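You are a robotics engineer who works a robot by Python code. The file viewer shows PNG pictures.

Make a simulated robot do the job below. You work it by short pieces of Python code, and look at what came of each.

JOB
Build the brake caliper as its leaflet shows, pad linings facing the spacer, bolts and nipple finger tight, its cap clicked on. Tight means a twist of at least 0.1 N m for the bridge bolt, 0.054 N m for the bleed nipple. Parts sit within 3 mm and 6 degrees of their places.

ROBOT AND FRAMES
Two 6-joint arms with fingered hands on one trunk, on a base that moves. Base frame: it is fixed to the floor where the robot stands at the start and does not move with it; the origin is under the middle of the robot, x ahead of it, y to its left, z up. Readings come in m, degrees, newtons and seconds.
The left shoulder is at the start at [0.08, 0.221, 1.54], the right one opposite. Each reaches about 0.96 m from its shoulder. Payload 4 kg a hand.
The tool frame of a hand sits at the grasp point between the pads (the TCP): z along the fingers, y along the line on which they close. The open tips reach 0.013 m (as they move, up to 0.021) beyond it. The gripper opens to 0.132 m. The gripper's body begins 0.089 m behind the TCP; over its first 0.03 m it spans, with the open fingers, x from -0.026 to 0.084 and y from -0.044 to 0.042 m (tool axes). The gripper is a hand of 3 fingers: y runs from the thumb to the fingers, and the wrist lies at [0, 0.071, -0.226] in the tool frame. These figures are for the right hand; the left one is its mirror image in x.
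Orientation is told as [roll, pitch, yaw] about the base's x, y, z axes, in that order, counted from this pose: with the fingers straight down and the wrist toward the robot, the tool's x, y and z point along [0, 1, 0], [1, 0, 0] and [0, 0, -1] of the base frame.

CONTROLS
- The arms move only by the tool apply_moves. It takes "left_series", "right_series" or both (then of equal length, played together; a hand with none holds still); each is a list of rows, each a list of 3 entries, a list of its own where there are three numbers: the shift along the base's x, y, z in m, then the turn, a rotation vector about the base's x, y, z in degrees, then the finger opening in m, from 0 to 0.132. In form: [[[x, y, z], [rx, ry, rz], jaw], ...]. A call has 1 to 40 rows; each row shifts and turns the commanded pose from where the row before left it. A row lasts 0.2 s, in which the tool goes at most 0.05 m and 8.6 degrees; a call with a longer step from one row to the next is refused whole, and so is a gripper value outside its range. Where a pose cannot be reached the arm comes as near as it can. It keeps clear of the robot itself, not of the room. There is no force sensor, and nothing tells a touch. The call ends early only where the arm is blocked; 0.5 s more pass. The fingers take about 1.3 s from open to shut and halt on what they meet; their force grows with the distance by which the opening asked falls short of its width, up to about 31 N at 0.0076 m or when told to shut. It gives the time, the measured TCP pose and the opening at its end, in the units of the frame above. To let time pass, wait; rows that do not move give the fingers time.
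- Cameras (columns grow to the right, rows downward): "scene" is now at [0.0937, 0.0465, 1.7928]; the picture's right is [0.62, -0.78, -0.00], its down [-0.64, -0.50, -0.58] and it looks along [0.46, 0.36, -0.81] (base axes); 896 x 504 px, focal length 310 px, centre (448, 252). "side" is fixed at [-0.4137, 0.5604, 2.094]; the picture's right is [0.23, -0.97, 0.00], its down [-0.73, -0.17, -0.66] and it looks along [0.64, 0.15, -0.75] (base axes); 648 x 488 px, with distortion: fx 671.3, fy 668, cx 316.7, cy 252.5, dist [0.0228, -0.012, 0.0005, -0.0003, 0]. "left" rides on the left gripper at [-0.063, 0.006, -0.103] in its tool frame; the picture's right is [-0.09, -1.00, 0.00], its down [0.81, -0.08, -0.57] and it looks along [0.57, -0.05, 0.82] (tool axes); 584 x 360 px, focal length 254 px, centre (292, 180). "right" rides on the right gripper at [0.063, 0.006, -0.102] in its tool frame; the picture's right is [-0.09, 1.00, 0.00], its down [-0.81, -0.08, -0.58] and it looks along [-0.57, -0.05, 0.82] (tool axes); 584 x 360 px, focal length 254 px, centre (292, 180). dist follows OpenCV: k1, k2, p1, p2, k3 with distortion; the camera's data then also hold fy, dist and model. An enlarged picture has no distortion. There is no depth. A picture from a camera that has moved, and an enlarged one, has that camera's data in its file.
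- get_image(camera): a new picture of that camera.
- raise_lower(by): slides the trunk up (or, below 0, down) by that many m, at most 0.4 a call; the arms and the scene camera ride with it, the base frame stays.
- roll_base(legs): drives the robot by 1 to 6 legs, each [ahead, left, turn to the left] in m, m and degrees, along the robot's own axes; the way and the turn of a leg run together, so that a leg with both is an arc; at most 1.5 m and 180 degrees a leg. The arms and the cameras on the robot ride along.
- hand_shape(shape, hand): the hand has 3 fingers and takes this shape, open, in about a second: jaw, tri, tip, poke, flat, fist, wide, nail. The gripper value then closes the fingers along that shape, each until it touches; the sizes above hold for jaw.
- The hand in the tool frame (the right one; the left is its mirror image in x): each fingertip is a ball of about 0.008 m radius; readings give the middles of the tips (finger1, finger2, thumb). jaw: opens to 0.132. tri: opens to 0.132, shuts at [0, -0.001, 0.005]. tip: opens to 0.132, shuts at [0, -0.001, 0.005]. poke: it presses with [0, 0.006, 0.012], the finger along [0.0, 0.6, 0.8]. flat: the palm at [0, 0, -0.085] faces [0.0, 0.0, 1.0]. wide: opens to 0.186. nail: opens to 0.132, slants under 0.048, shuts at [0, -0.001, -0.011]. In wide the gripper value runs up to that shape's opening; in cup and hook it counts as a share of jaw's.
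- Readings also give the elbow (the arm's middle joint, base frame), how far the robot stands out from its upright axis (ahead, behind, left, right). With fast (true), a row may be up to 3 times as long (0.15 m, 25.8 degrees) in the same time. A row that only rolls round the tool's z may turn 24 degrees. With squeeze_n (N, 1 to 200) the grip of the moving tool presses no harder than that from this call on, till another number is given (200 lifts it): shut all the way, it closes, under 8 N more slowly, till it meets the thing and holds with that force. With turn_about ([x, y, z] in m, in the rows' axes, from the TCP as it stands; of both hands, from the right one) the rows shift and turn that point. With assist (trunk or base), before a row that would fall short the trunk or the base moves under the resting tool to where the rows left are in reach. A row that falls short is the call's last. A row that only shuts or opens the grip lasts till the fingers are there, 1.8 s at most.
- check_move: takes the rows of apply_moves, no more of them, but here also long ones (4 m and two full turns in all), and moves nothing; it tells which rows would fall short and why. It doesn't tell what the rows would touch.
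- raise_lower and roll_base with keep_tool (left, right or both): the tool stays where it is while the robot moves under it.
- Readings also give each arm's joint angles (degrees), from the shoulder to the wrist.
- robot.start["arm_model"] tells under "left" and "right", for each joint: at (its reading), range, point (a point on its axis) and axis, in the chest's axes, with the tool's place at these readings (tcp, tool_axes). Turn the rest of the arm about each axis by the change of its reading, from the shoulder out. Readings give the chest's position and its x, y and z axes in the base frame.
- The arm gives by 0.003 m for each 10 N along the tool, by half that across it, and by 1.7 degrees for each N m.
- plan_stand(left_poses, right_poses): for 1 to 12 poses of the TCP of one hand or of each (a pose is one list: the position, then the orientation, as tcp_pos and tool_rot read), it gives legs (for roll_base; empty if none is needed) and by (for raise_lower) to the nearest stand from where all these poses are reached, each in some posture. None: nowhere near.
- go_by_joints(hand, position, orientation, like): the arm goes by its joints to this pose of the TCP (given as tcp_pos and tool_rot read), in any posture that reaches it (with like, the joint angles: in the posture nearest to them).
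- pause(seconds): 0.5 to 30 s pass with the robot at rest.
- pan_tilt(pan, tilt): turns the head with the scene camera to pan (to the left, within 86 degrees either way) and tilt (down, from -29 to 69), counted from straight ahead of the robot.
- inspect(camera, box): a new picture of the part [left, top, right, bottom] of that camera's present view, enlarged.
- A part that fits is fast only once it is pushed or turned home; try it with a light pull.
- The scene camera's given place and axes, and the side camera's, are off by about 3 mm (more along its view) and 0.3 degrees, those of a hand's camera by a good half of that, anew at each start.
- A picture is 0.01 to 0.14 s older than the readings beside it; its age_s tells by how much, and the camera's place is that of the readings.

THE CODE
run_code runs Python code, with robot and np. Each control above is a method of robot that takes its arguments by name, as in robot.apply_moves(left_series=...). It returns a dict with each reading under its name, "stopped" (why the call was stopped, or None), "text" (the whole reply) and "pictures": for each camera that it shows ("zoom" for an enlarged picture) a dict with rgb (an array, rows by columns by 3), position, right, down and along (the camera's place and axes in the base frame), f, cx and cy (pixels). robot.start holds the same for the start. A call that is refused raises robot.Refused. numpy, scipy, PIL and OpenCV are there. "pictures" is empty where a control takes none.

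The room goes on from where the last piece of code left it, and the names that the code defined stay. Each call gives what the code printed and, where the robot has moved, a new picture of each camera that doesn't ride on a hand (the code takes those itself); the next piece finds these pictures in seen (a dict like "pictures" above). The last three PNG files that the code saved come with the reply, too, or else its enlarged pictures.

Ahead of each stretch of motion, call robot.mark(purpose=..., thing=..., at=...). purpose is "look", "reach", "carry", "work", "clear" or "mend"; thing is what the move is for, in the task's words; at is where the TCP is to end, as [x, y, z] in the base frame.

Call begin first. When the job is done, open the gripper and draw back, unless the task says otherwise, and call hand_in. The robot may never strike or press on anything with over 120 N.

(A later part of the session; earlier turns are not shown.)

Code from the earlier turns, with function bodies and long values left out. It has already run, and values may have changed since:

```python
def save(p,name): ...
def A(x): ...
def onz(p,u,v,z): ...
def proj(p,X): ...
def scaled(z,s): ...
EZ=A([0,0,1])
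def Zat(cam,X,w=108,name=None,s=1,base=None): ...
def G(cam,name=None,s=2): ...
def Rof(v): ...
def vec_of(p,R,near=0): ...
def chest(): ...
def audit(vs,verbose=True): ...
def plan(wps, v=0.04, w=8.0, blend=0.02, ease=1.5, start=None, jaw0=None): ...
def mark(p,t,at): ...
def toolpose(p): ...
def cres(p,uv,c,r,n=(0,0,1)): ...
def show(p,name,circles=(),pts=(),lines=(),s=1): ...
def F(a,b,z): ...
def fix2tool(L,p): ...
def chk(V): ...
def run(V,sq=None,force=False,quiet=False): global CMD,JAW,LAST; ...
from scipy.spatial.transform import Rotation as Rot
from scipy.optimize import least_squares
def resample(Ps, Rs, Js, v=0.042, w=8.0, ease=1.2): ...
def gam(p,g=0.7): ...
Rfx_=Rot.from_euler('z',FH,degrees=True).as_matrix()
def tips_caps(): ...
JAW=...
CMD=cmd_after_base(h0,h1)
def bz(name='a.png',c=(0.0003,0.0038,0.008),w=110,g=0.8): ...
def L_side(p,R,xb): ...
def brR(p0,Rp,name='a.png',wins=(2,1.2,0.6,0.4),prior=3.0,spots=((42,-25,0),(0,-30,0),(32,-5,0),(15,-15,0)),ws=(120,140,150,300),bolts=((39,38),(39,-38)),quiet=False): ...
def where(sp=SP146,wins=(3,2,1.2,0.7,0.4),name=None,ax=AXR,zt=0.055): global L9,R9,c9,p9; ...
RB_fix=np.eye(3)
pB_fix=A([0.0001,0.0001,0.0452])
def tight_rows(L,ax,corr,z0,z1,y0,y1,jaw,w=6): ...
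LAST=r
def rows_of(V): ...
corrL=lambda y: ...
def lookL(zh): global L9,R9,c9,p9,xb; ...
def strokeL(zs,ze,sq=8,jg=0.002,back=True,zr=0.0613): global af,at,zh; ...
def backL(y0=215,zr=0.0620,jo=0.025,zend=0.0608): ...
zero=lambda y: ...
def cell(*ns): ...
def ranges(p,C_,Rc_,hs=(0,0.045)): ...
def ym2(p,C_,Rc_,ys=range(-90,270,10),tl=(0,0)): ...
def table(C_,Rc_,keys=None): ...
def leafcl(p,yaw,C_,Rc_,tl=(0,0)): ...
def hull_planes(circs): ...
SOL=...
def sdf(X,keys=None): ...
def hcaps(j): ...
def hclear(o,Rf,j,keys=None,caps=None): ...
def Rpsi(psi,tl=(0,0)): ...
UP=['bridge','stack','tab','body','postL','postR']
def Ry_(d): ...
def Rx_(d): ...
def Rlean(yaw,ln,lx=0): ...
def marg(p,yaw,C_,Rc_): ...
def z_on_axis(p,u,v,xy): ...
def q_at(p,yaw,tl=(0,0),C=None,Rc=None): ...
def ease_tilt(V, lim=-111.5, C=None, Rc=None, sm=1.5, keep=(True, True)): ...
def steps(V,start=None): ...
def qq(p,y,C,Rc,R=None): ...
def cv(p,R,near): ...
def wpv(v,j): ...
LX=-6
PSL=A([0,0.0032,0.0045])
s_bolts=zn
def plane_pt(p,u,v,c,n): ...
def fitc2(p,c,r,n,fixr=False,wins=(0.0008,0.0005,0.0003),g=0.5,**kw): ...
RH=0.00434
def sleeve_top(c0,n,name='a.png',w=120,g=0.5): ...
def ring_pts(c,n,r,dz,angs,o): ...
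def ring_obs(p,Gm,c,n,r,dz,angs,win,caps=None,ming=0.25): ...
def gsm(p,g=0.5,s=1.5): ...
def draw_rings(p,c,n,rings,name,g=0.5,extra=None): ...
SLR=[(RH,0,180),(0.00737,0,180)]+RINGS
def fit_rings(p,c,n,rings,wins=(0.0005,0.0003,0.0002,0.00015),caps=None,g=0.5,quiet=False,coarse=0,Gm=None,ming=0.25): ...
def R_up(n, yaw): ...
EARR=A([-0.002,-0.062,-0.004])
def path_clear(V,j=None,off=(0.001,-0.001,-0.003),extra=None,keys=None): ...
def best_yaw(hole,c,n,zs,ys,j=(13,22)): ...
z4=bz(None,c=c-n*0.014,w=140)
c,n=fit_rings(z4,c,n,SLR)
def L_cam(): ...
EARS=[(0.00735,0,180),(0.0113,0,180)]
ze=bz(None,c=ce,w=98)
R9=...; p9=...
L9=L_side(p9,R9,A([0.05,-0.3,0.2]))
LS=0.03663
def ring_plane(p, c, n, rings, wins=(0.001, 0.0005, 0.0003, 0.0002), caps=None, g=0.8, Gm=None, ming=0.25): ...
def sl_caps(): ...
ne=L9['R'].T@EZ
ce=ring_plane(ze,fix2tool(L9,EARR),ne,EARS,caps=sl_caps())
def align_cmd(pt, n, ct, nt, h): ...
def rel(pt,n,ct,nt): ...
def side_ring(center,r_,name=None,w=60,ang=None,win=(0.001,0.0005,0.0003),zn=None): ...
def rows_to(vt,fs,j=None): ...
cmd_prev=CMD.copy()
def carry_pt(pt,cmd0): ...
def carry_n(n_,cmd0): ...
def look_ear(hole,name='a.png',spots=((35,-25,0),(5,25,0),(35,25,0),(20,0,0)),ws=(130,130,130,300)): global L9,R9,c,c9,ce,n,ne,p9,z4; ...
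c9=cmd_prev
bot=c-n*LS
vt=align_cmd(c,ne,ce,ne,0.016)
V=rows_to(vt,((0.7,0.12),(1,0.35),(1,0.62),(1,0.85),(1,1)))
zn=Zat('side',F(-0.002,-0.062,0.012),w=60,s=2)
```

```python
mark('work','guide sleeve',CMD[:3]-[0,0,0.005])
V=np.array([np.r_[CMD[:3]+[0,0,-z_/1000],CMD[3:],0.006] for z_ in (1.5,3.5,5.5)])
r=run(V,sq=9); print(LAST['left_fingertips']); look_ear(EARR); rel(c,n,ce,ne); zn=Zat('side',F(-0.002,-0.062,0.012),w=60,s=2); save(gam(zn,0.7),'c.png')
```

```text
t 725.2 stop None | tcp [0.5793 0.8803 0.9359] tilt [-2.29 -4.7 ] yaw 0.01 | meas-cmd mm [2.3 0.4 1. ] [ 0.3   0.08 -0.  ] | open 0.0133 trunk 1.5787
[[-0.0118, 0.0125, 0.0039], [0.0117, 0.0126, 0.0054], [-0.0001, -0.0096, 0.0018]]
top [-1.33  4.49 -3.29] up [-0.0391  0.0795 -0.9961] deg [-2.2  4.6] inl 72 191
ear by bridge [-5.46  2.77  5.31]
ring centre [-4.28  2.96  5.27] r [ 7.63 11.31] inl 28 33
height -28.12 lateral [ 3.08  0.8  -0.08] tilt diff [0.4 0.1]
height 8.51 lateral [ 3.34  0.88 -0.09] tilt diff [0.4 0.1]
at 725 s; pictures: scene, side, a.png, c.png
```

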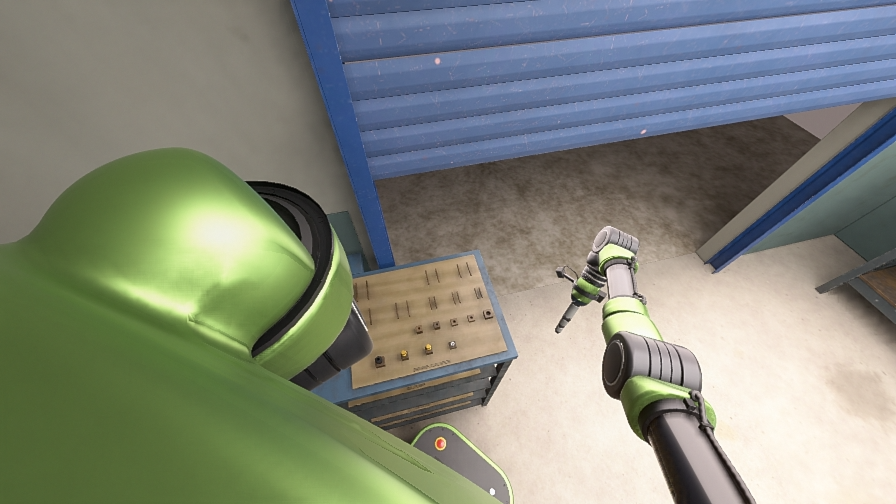

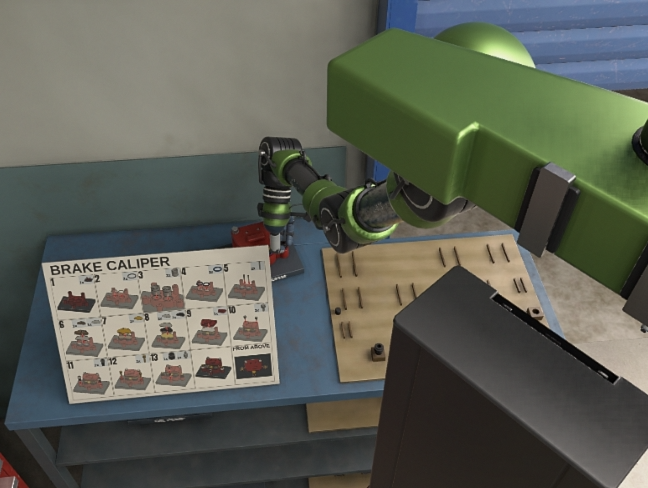

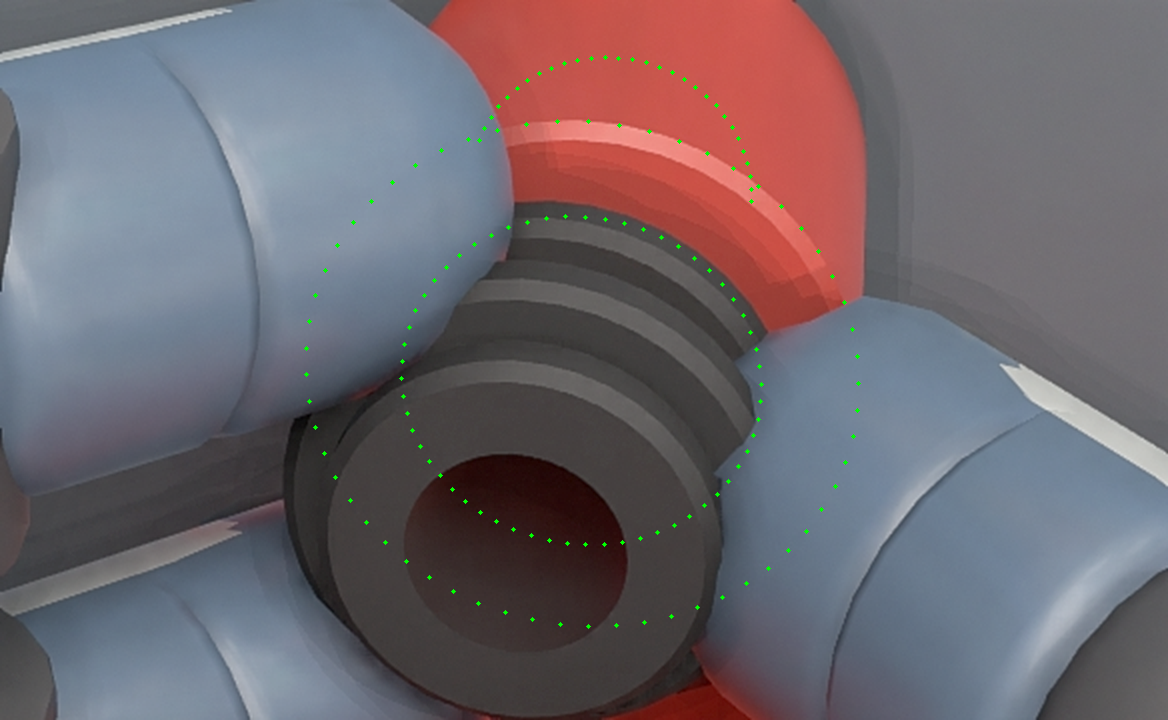

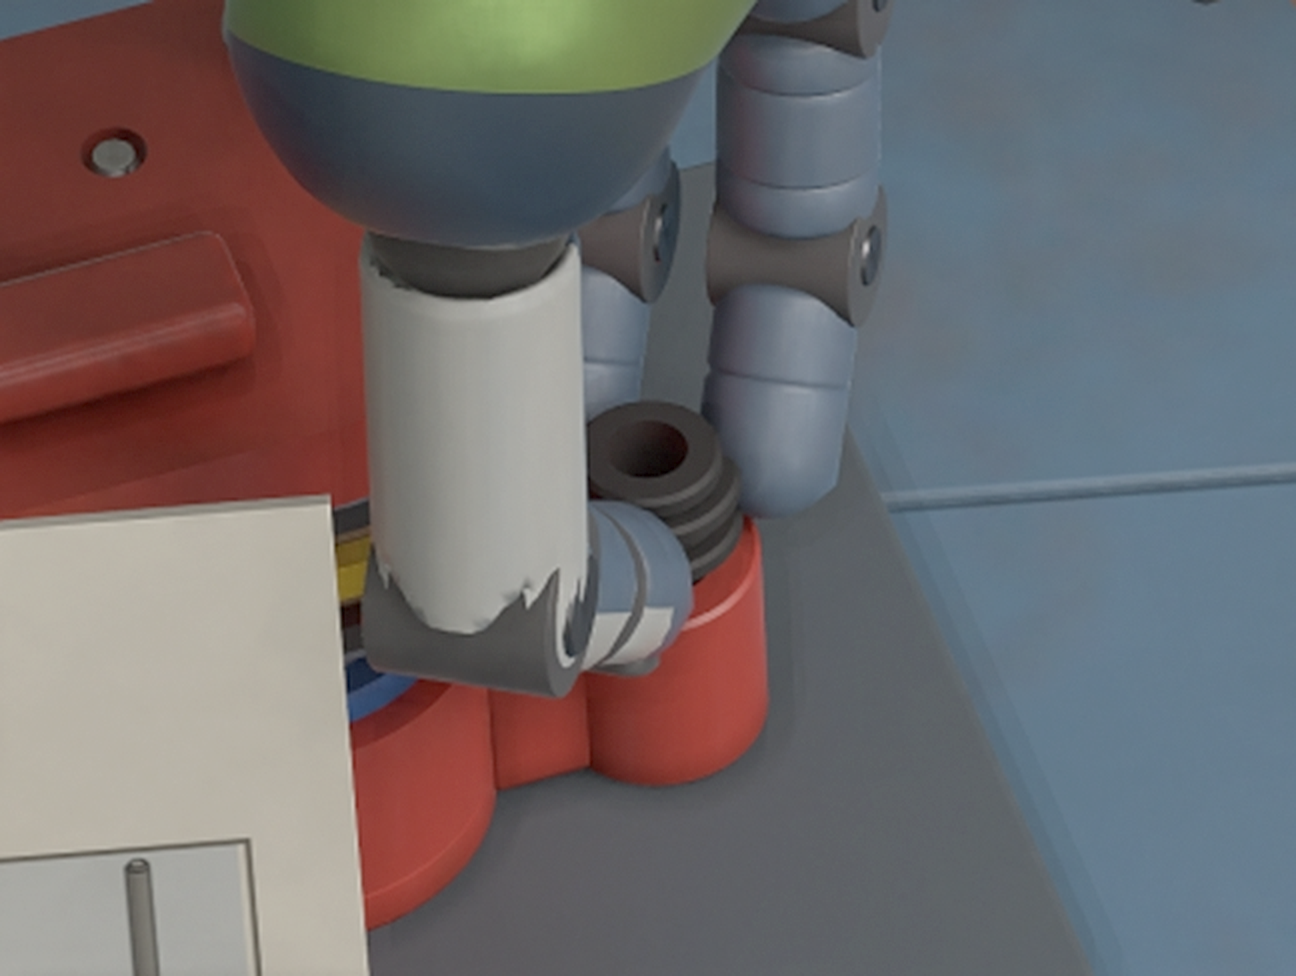

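```python
def refit_ear(hole,dz=0,spots=((35,-25,0),(5,25,0),(35,25,0),(20,0,0)),ws=(130,130,130,300),name='a.png',cg=None):
    global c,n,ce,ne,p9,R9,L9,c9,z4
    Lc=L_cam(); pg_=fix2tool(Lc,pB_fix)+DCAM; p9,R9=brR(pg_,Lc['R'].T@RB_fix,name=None,spots=spots,ws=ws,wins=(2.5,2,1.2,0.7,0.4)); c9=CMD.copy(); L9=L_side(p9,R9,A([0.05,-0.3,0.2])); print('dcam',((p9-fix2tool(Lc,pB_fix))*1000).round(2))
    ne=L9['R'].T@EZ; ce0=fix2tool(L9,hole); c=ce0+ne*0.015 if cg is None else cg; n=ne.copy()
    z4=bz(None,c=c-n*0.010,w=110); c,n=fit_rings(z4,c,n,SLR[:1],wins=(0.002,0.001,0.0005),quiet=True); c,n=fit_rings(z4,c,ne,SLR[:2],wins=(0.0005,0.0003),quiet=True); c,n=fit_rings(z4,c,n,SLR)
    ce=ring_plane(z4,ce0+A([0.0003,0.0001,0]),ne,[(0.01136,0,100),(0.01197,-0.0006,70)],caps=sl_caps(),wins=(0.0004,0.0003,0.0002))
    draw_rings(z4,c,n,SLR,name,extra=ring_pts(ce,ne,0.01136,0,np.linspace(-100,100,50),A(z4['position']))[0]); return rel(c,n,ce,ne)
DCAM=A([0,0,-0.001]); refit_ear(EARR)
```

```text
part at [ 49.88 -25.3  -42.64] a [0.5471 0.8359 0.0442] up [-0.0411  0.0796 -0.996 ] n 263 inl 190 med 0.058 g [18.8  24.15  1.88  9.97  4.45  3.53 12.  ]
dcam [ 1.21 -1.   -0.15]
top [-1.77  5.15 -4.1 ] up [-0.0373  0.1225 -0.9918] deg [-2.1  7. ] inl 265 296
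ring centre [-0.83  2.83 11.1 ] r [11.38 11.99] inl 39 39
height 15.37 lateral [-0.31  1.1   0.1 ] tilt diff [0.2 2.5]
at 725 s; pictures: a.png
```

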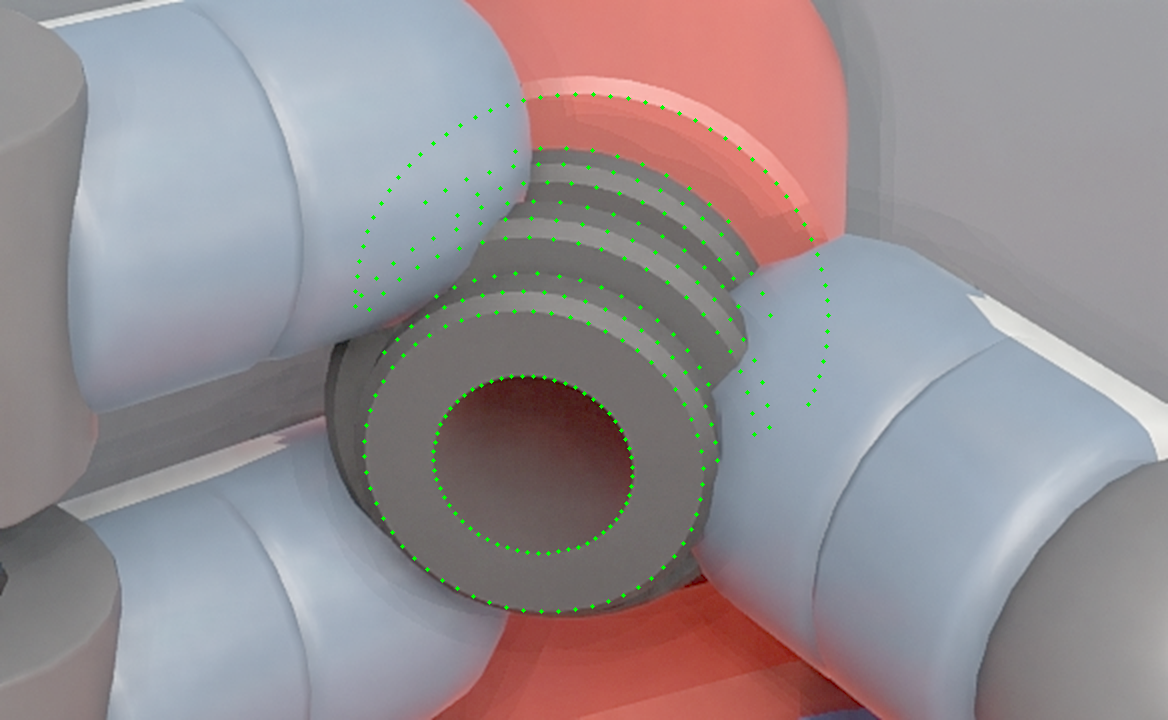

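```python
V=np.array([np.r_[CMD[:3]+[dx,0,-z_/1000],CMD[3:],0.006] for dx,z_ in ((-0.0010,1.0),(-0.0018,2.5),(-0.0018,2.5))])
r=run(V,sq=9); print(LAST['left_fingertips']); DCAM=A([0.001,-0.001,0]); refit_ear(EARR); zn=Zat('side',F(-0.002,-0.062,0.012),w=60,s=2); save(gam(zn,0.7),'c.png')
```

```text
t 726.0 stop None | tcp [0.5778 0.8801 0.9362] tilt [-2.19 -4.7 ] yaw 0.01 | meas-cmd mm [2.6 0.2 3.8] [0.4  0.08 0.  ] | open 0.0138 trunk 1.5797
[[-0.012, 0.0136, 0.0046], [0.0117, 0.0126, 0.0054], [-0.0003, -0.0092, 0.0008]]
part at [ 49.69 -24.55 -43.2 ] a [0.5461 0.8365 0.046 ] up [-0.0392  0.0803 -0.996 ] n 270 inl 208 med 0.062 g [18.8  24.15  1.88  9.97  4.45  3.53 12.  ]
dcam [ 0.71 -0.36  0.57]
top [-1.82  5.84 -4.5 ] up [-0.0371  0.122  -0.9918] deg [-2.1  7. ] inl 265 292
ring centre [-1.01  3.53 10.46] r [11.36 11.97] inl 40 40
height 15.11 lateral [-0.22  1.09  0.1 ] tilt diff [0.1 2.4]
at 726 s; pictures: scene, side, a.png, c.png
```

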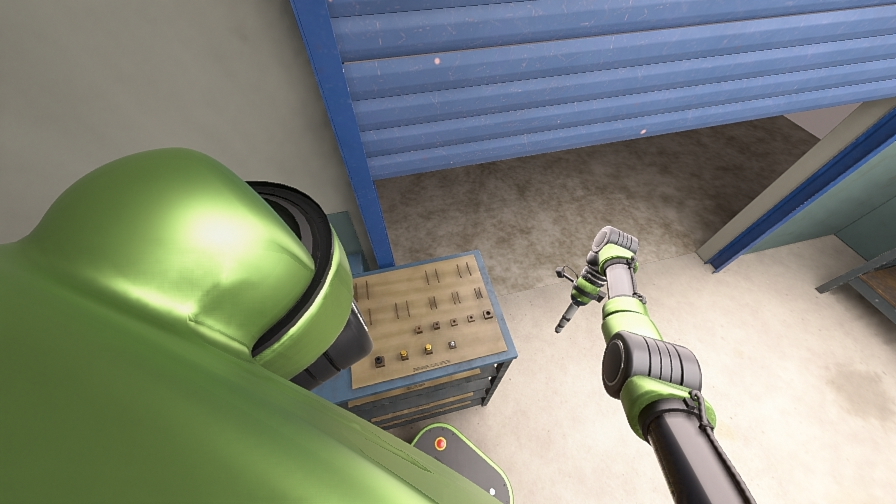

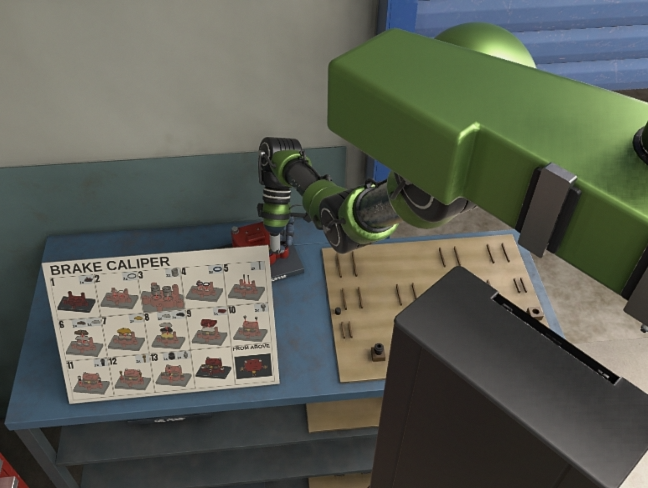

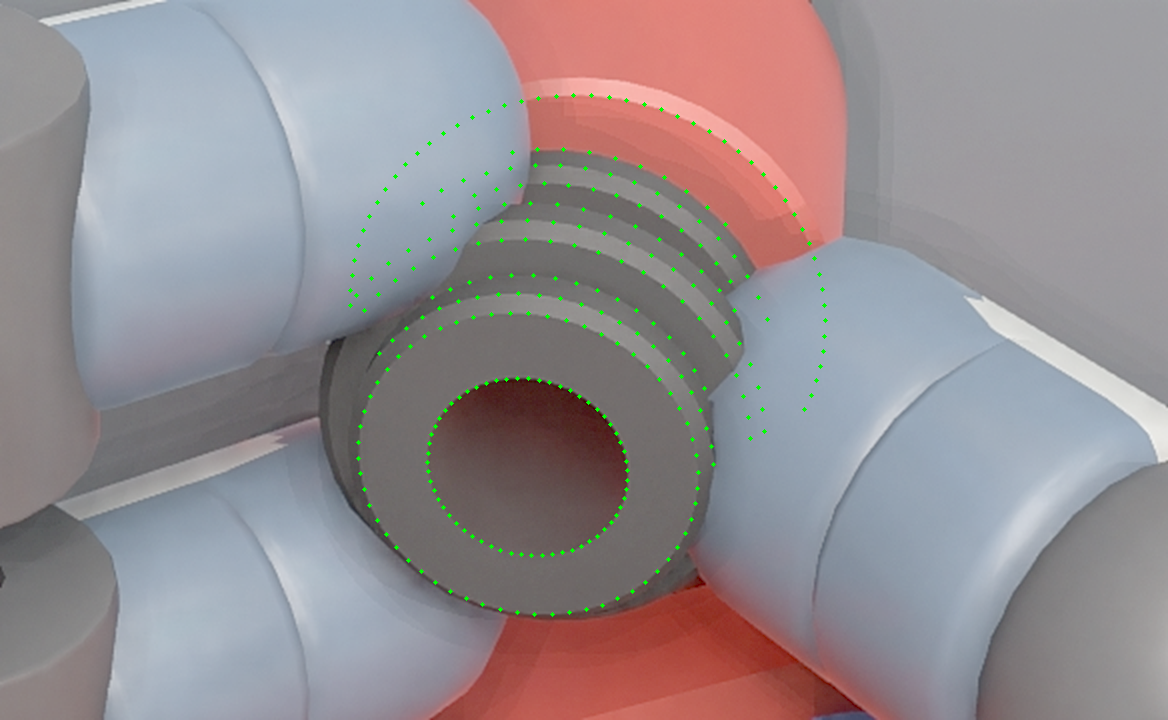

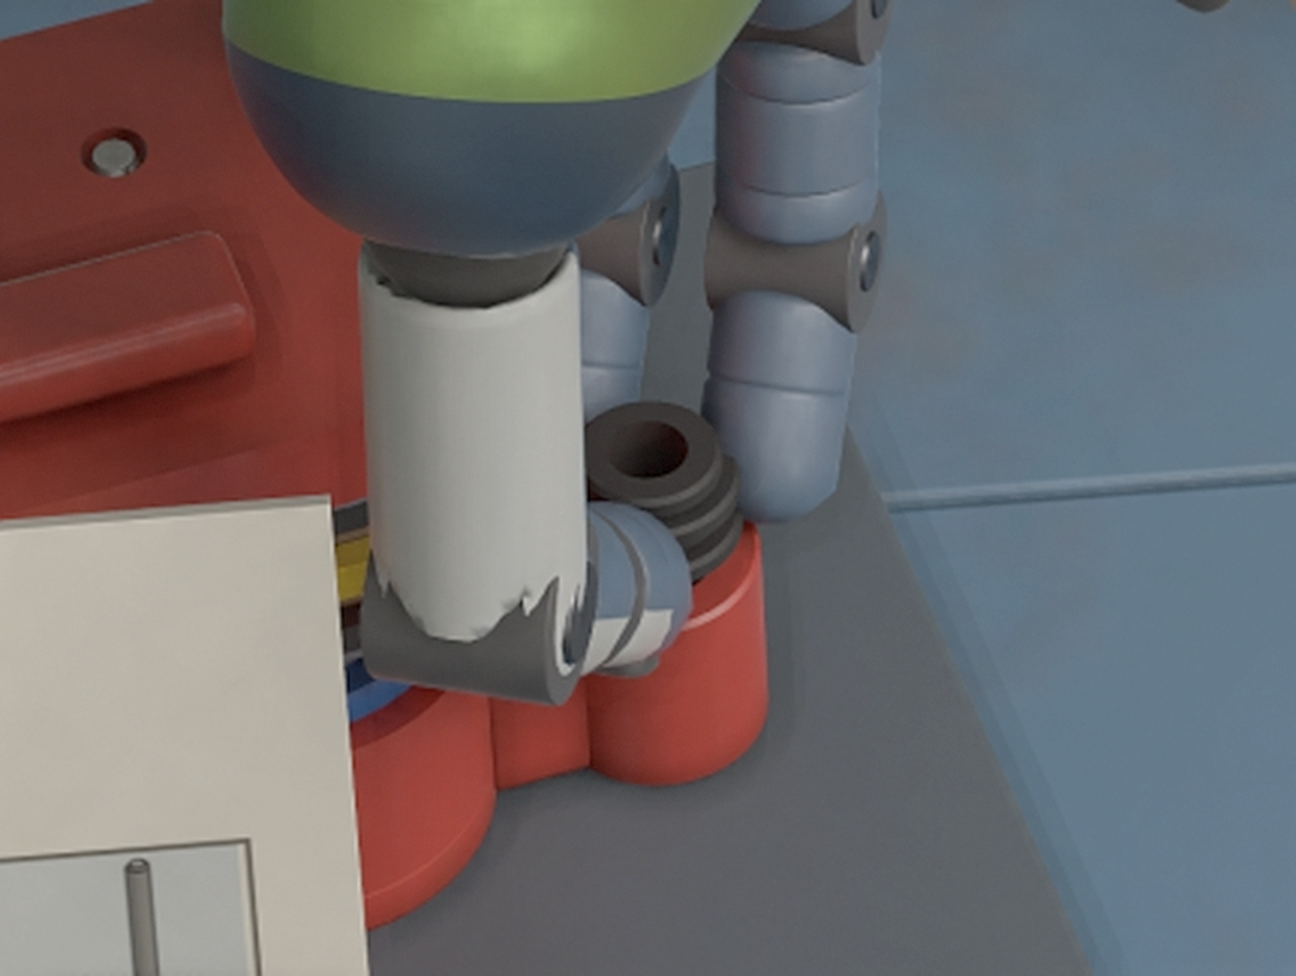

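```python
mark('clear','guide sleeve',CMD[:3]+[0,0,0.03])
V=np.array([np.r_[CMD[:3]+[dx,dy,z_/1000],CMD[3:],j] for dx,dy,z_,j in ((0.001,0,3.5,0.014),(0.0025,0,7,0.024),(0.003,-0.0005,13,0.026))])
r=run(V,sq=5); print(LAST['left_fingertips']); refit_ear(EARR); zn=Zat('side',F(-0.002,-0.062,0.012),w=60,s=2); save(gam(zn,0.7),'c.png')
C_,Rc_=chest()
for y in (60,70,80,90,100,110): print(y,[qq(np.r_[0.362,0.612,z_],y,C_,Rc_,Rlean(y,0,-6)) for z_ in (0.922,0.955,0.98)])
```

```text
t 727.2 stop None | tcp [0.5791 0.8783 0.9426] tilt [-2.3 -4.6] yaw -0.09 | meas-cmd mm [ 0.9 -1.1 -2.8] [ 0.29  0.18 -0.1 ] | open 0.026 trunk 1.5791
[[-0.0119, 0.0215, 0.0045], [0.0119, 0.0207, 0.0045], [0.0003, -0.0222, 0.0042]]
part at [ 51.38 -26.61 -36.54] a [0.5472 0.8359 0.0427] up [-0.0421  0.0785 -0.996 ] n 310 inl 236 med 0.053 g [18.8  24.15  1.88  9.97  4.45  3.53 12.  ]
dcam [0.52 0.21 0.13]
top [-0.15  2.74  4.63] up [-0.0409  0.0781 -0.9961] deg [-2.3  4.5] inl 293 309
ring centre [ 0.68  1.65 17.23] r [11.38 12.  ] inl 54 55
height 12.67 lateral [-0.29  0.1   0.02] tilt diff [ 0.1 -0. ]
60 [(109, -114, 133), (115, -119, 139), (119, -123, 145)]
70 [(109, -111, 129), (115, -116, 136), (120, -119, 142)]
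80 [(110, -107, 128), (116, -112, 135), (120, -115, 141)]
90 [(110, -103, 127), (116, -108, 135), (121, -111, 141)]
100 [(111, -98, 128), (117, -103, 137), (122, -106, 144)]
110 [(112, -93, 131), (118, -98, 140), (122, -101, 147)]
at 727 s; pictures: scene, side, a.png, c.png
```

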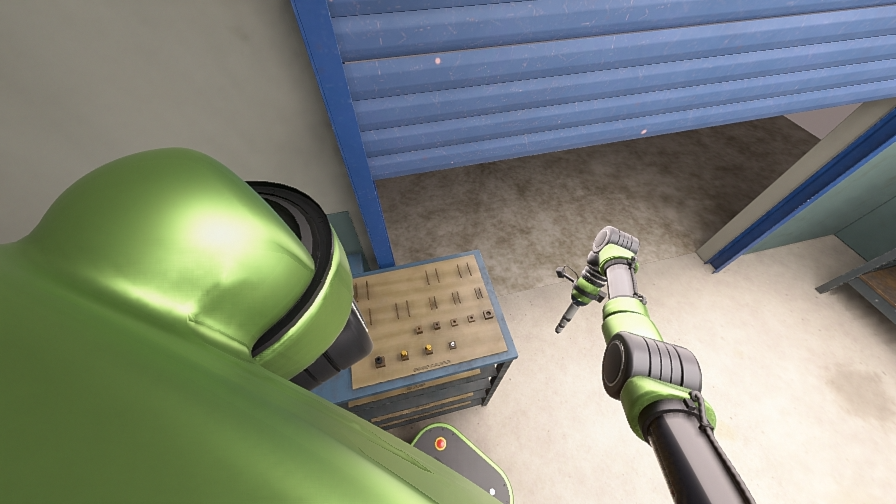

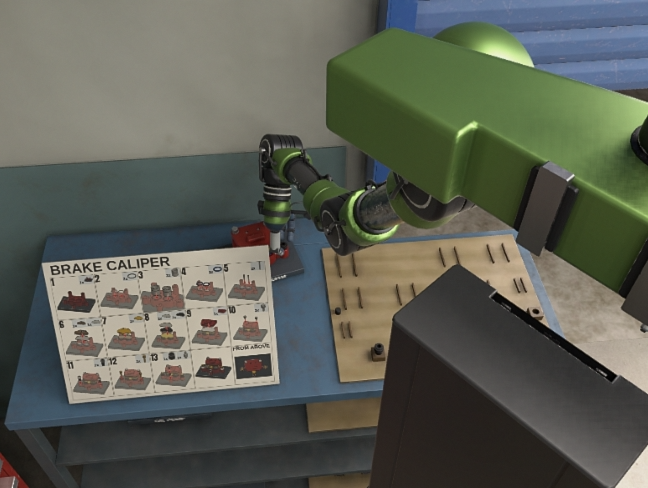

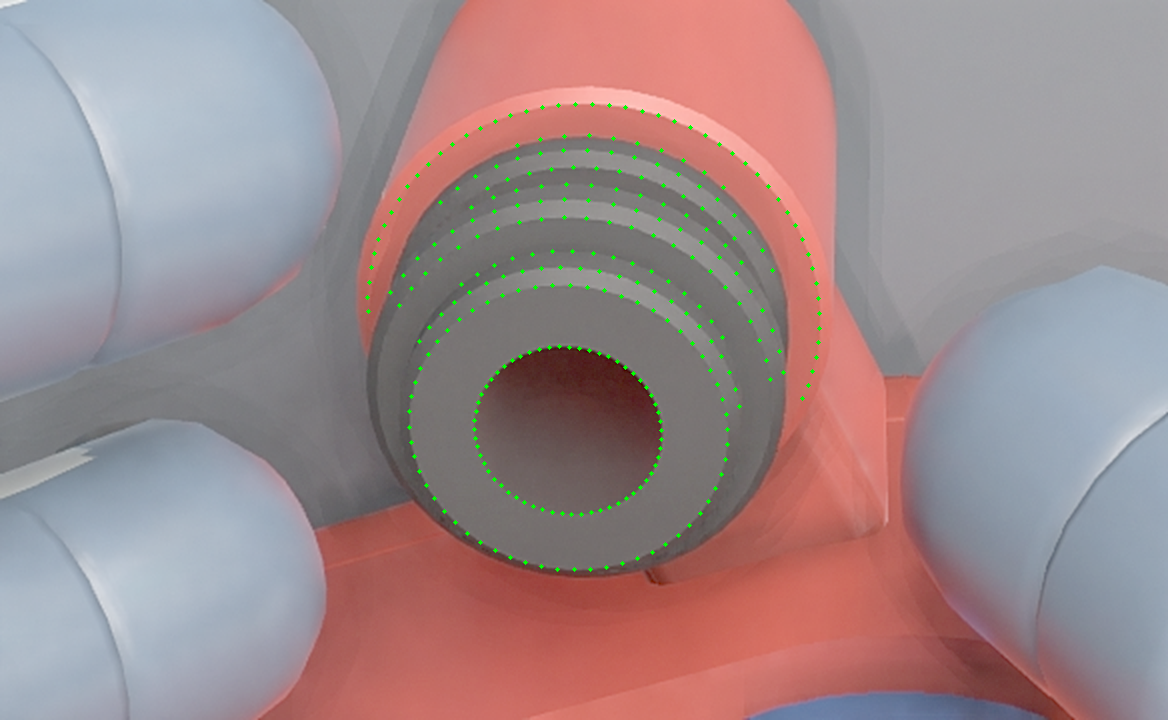

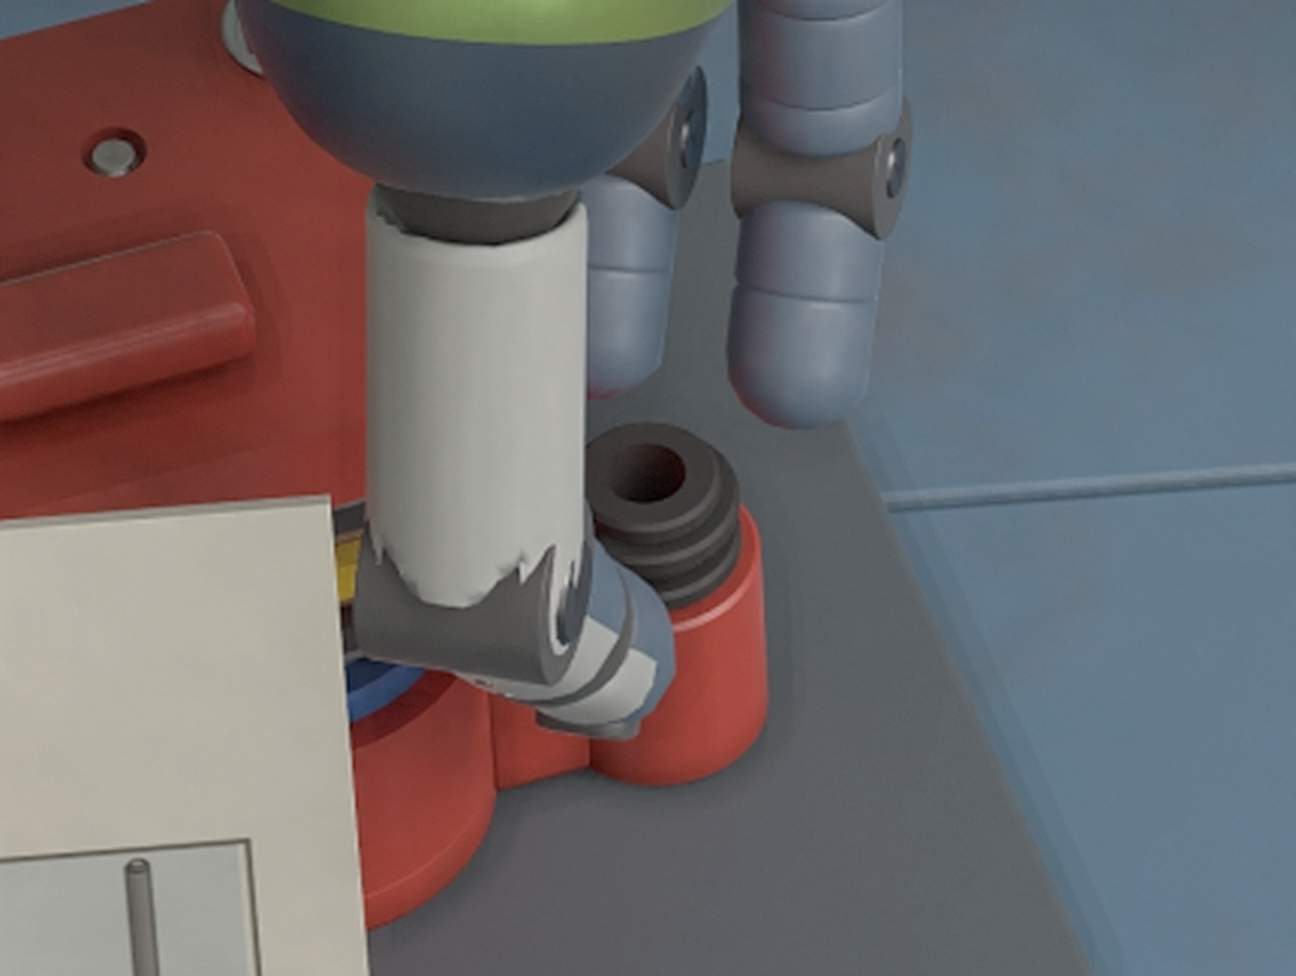

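```python
zo=s_bolts  # ear seen empty
XE=F(*EARR)+[0,0,0.008]
he=fitc2(zo,onz(zo,958,484,XE[2]),0.00735,EZ,g=0.8); print('ear hole',he)
def side_top(zn,uv,r_=RH,g=0.5):
    z_=z_on_axis(zn,*uv,he[0][:2]); h_=fitc2(zn,onz(zn,*uv,z_),r_,EZ,g=g); u_=proj(zn,h_[0]); z_=z_on_axis(zn,*u_,he[0][:2]); X=onz(zn,*u_,z_)
    print('height',round((z_-he[0][2])*1000,2),'side off',((X-he[0])[:2]*1000).round(2),'r',round(h_[1]*1000,2),h_[2:]); return X
X=side_top(zn,(649,473))
zn2=Zat('side',F(-0.002,-0.062,0.002)+[0,0,0.008],w=30,s=2); show(gam(zn2,0.5),'a.png',[(X,RH,EZ),(X-[0,0,0.0114],0.01,EZ,0,np.arange(150,260,6.)),(he[0],0.01136,EZ,0,np.arange(120,300,6.))]);
```

```text
ear hole (array([0.5797, 0.8774, 0.9329]), np.float64(0.007283944902269937), 88, 90)
height 12.09 side off [ 0.07 -0.21] r 4.25 (73, 86)
at 727 s; pictures: a.png
```

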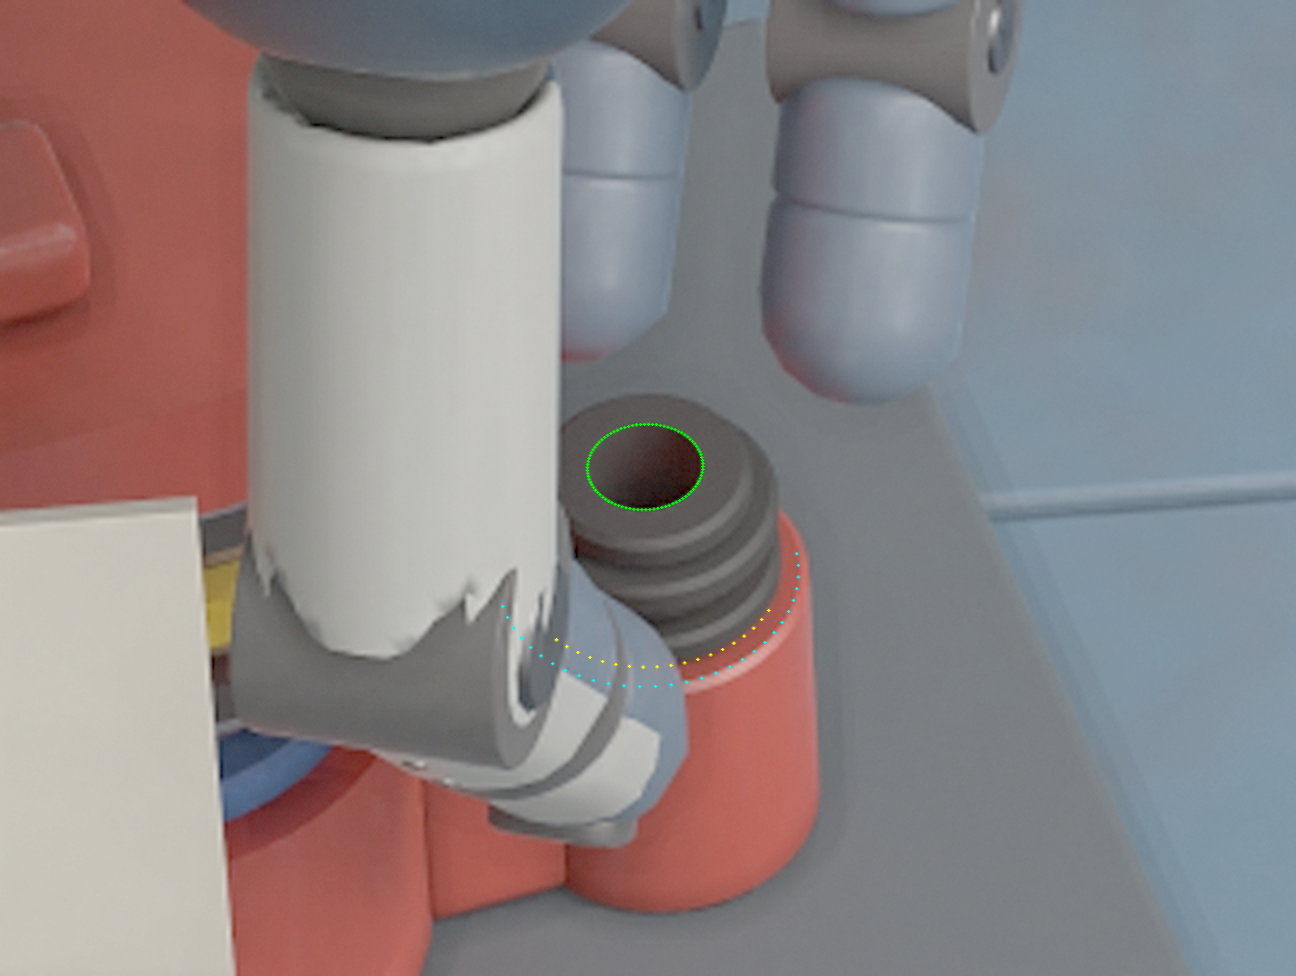

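```python
k_=1.004; RH*=k_; LS*=k_; SLR=[(r_*k_,dz*k_,am) for r_,dz,am in SLR]
SOL['slR']=(hull_planes([(-2,-62,10)]),-4,8)
ysl1=88; Rg=Rlean(ysl1,0,LX); hc=A([0.3635,0.612,0.925-0.006]); vg=cv(hc-Rg@PSL+[-0.001,0.001,0.003],Rg,ysl1); va=vg.copy(); va[2]+=0.030
c0=CMD.copy(); ob=Rfx_@A([0,-1.,0])
V0=np.array([np.r_[c0[:3]+[0,0,z_]+ob*o_,c0[3:],j] for z_,o_,j in ((0.008,0.0005,0.027),(0.018,0.004,0.028))])
V1=plan([(0.585,0.835,0.975,8,0.032,*c0[3:5]),(0.47,0.69,0.975,55,0.034,2,-4),wpv(va,0.034)],v=0.04,w=7,blend=0.04,ease=2.0,start=V0[-1,:6],jaw0=0.028)
V1e,s_=ease_tilt(V1,lim=-112.5); V=np.vstack([V0,V1e]); print(len(V),s_,steps(V),audit(V),chk(V)); print(path_clear(V))
```

```text
17 [ 6.  13.5 18.  20.  21.5 21.5 21.  19.5 17.5 15.  11.8  8.7  5.7  2.9  0. ] (np.float64(0.0271), np.float64(9.19)) {'joint': (2.506, 5), 'elbow': (51.202, 0), 'leaf': (0.083, 7), 'camleaf': (0.175, 1), 'post': (0.095, 3), 'wall': (0.017, 1)} ok
[(5.8, 't', 'stack'), (8.5, 't', 'stack'), (15.4, 't', 'slR'), (32.7, 'f2', 'slR'), (43.9, 'f2', 'slR'), (57.6, 'f2', 'slR'), (76.6, 'f2', 'slR'), (98.4, 'f2', 'slR'), (99,), (99,), (99,)]
at 727 s; pictures: scene, side
```

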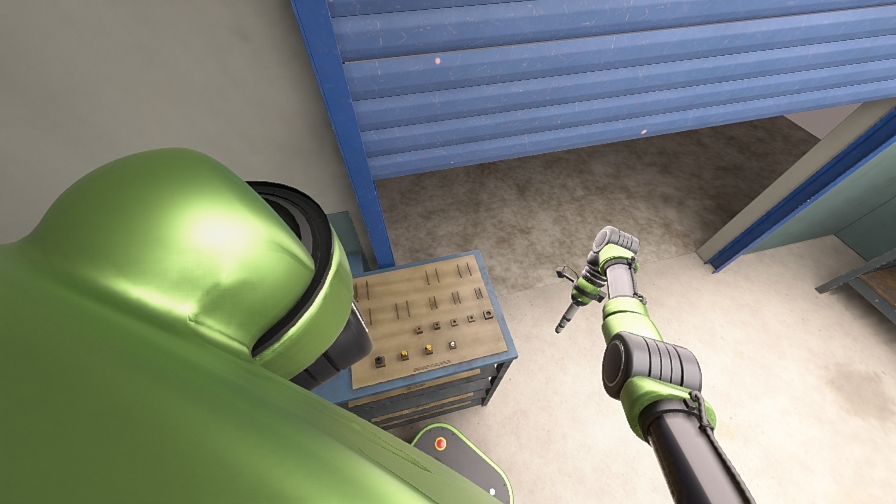

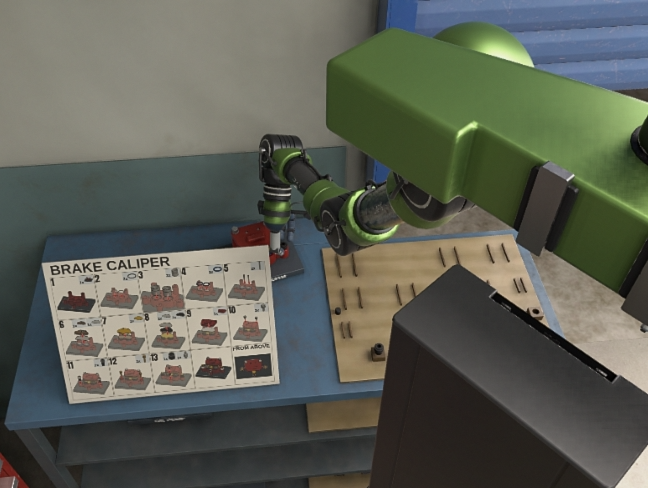

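```python
def retime(V,start,v=0.04,w=7.5,ease=1.5):
    P=np.vstack([start,V]); t=np.linspace(0,len(P)-1,400); D=np.stack([np.interp(t,np.arange(len(P)),P[:,k]) for k in range(7)],1)
    return resample(D[:,:3],[Rof(d_) for d_ in D],D[:,6],v=v,w=w,ease=ease)
V1r=retime(V1e,V0[-1],v=0.035,w=7.5); V=np.vstack([V0,V1r]); print(len(V),steps(V),audit(V),chk(V),path_clear(V)[:5],V[-1]-np.r_[va,0.034])
run(V[:2],sq=5,quiet=True) if False else None
mark('reach','guide sleeve',vg); r=run(V,sq=5)
b=G('left'); pT,RT=toolpose(b); up=RT.T@EZ; ct=RT.T@(A([0.3635,0.612,0.925])-pT); print(ct*1000)
z1=bz('a.png',c=ct+[0,0,0.008],w=130,g=0.5); save(scaled(b,2),'b.png')
zn=Zat('side',F(0.0,-0.02,0.01),w=80,s=2); save(gam(zn,0.8),'c.png')
```

```text
18 (np.float64(0.0281), np.float64(6.93)) {'joint': (2.378, 3), 'elbow': (51.202, 0), 'leaf': (0.084, 8), 'camleaf': (0.175, 1), 'post': (0.095, 4), 'wall': (0.017, 1)} ok [(5.8, 't', 'stack'), (8.5, 't', 'stack'), (12.9, 't', 'stack'), (19.8, 't', 'slR'), (33.2, 'f2', 'slR')] [ 0.  0.  0.  0. -0.  0.  0.]
t 731.9 stop None | tcp [0.3636 0.609  0.9536] tilt [6.01 0.06] yaw 87.72 | meas-cmd mm [ 1.2 -0.3 -2.5] [ 0.01  0.27 -0.28] | open 0.0319 trunk 1.5773
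[-0.9864  0.8833 28.8169]
at 732 s; pictures: scene, side, a.png, b.png, c.png
```

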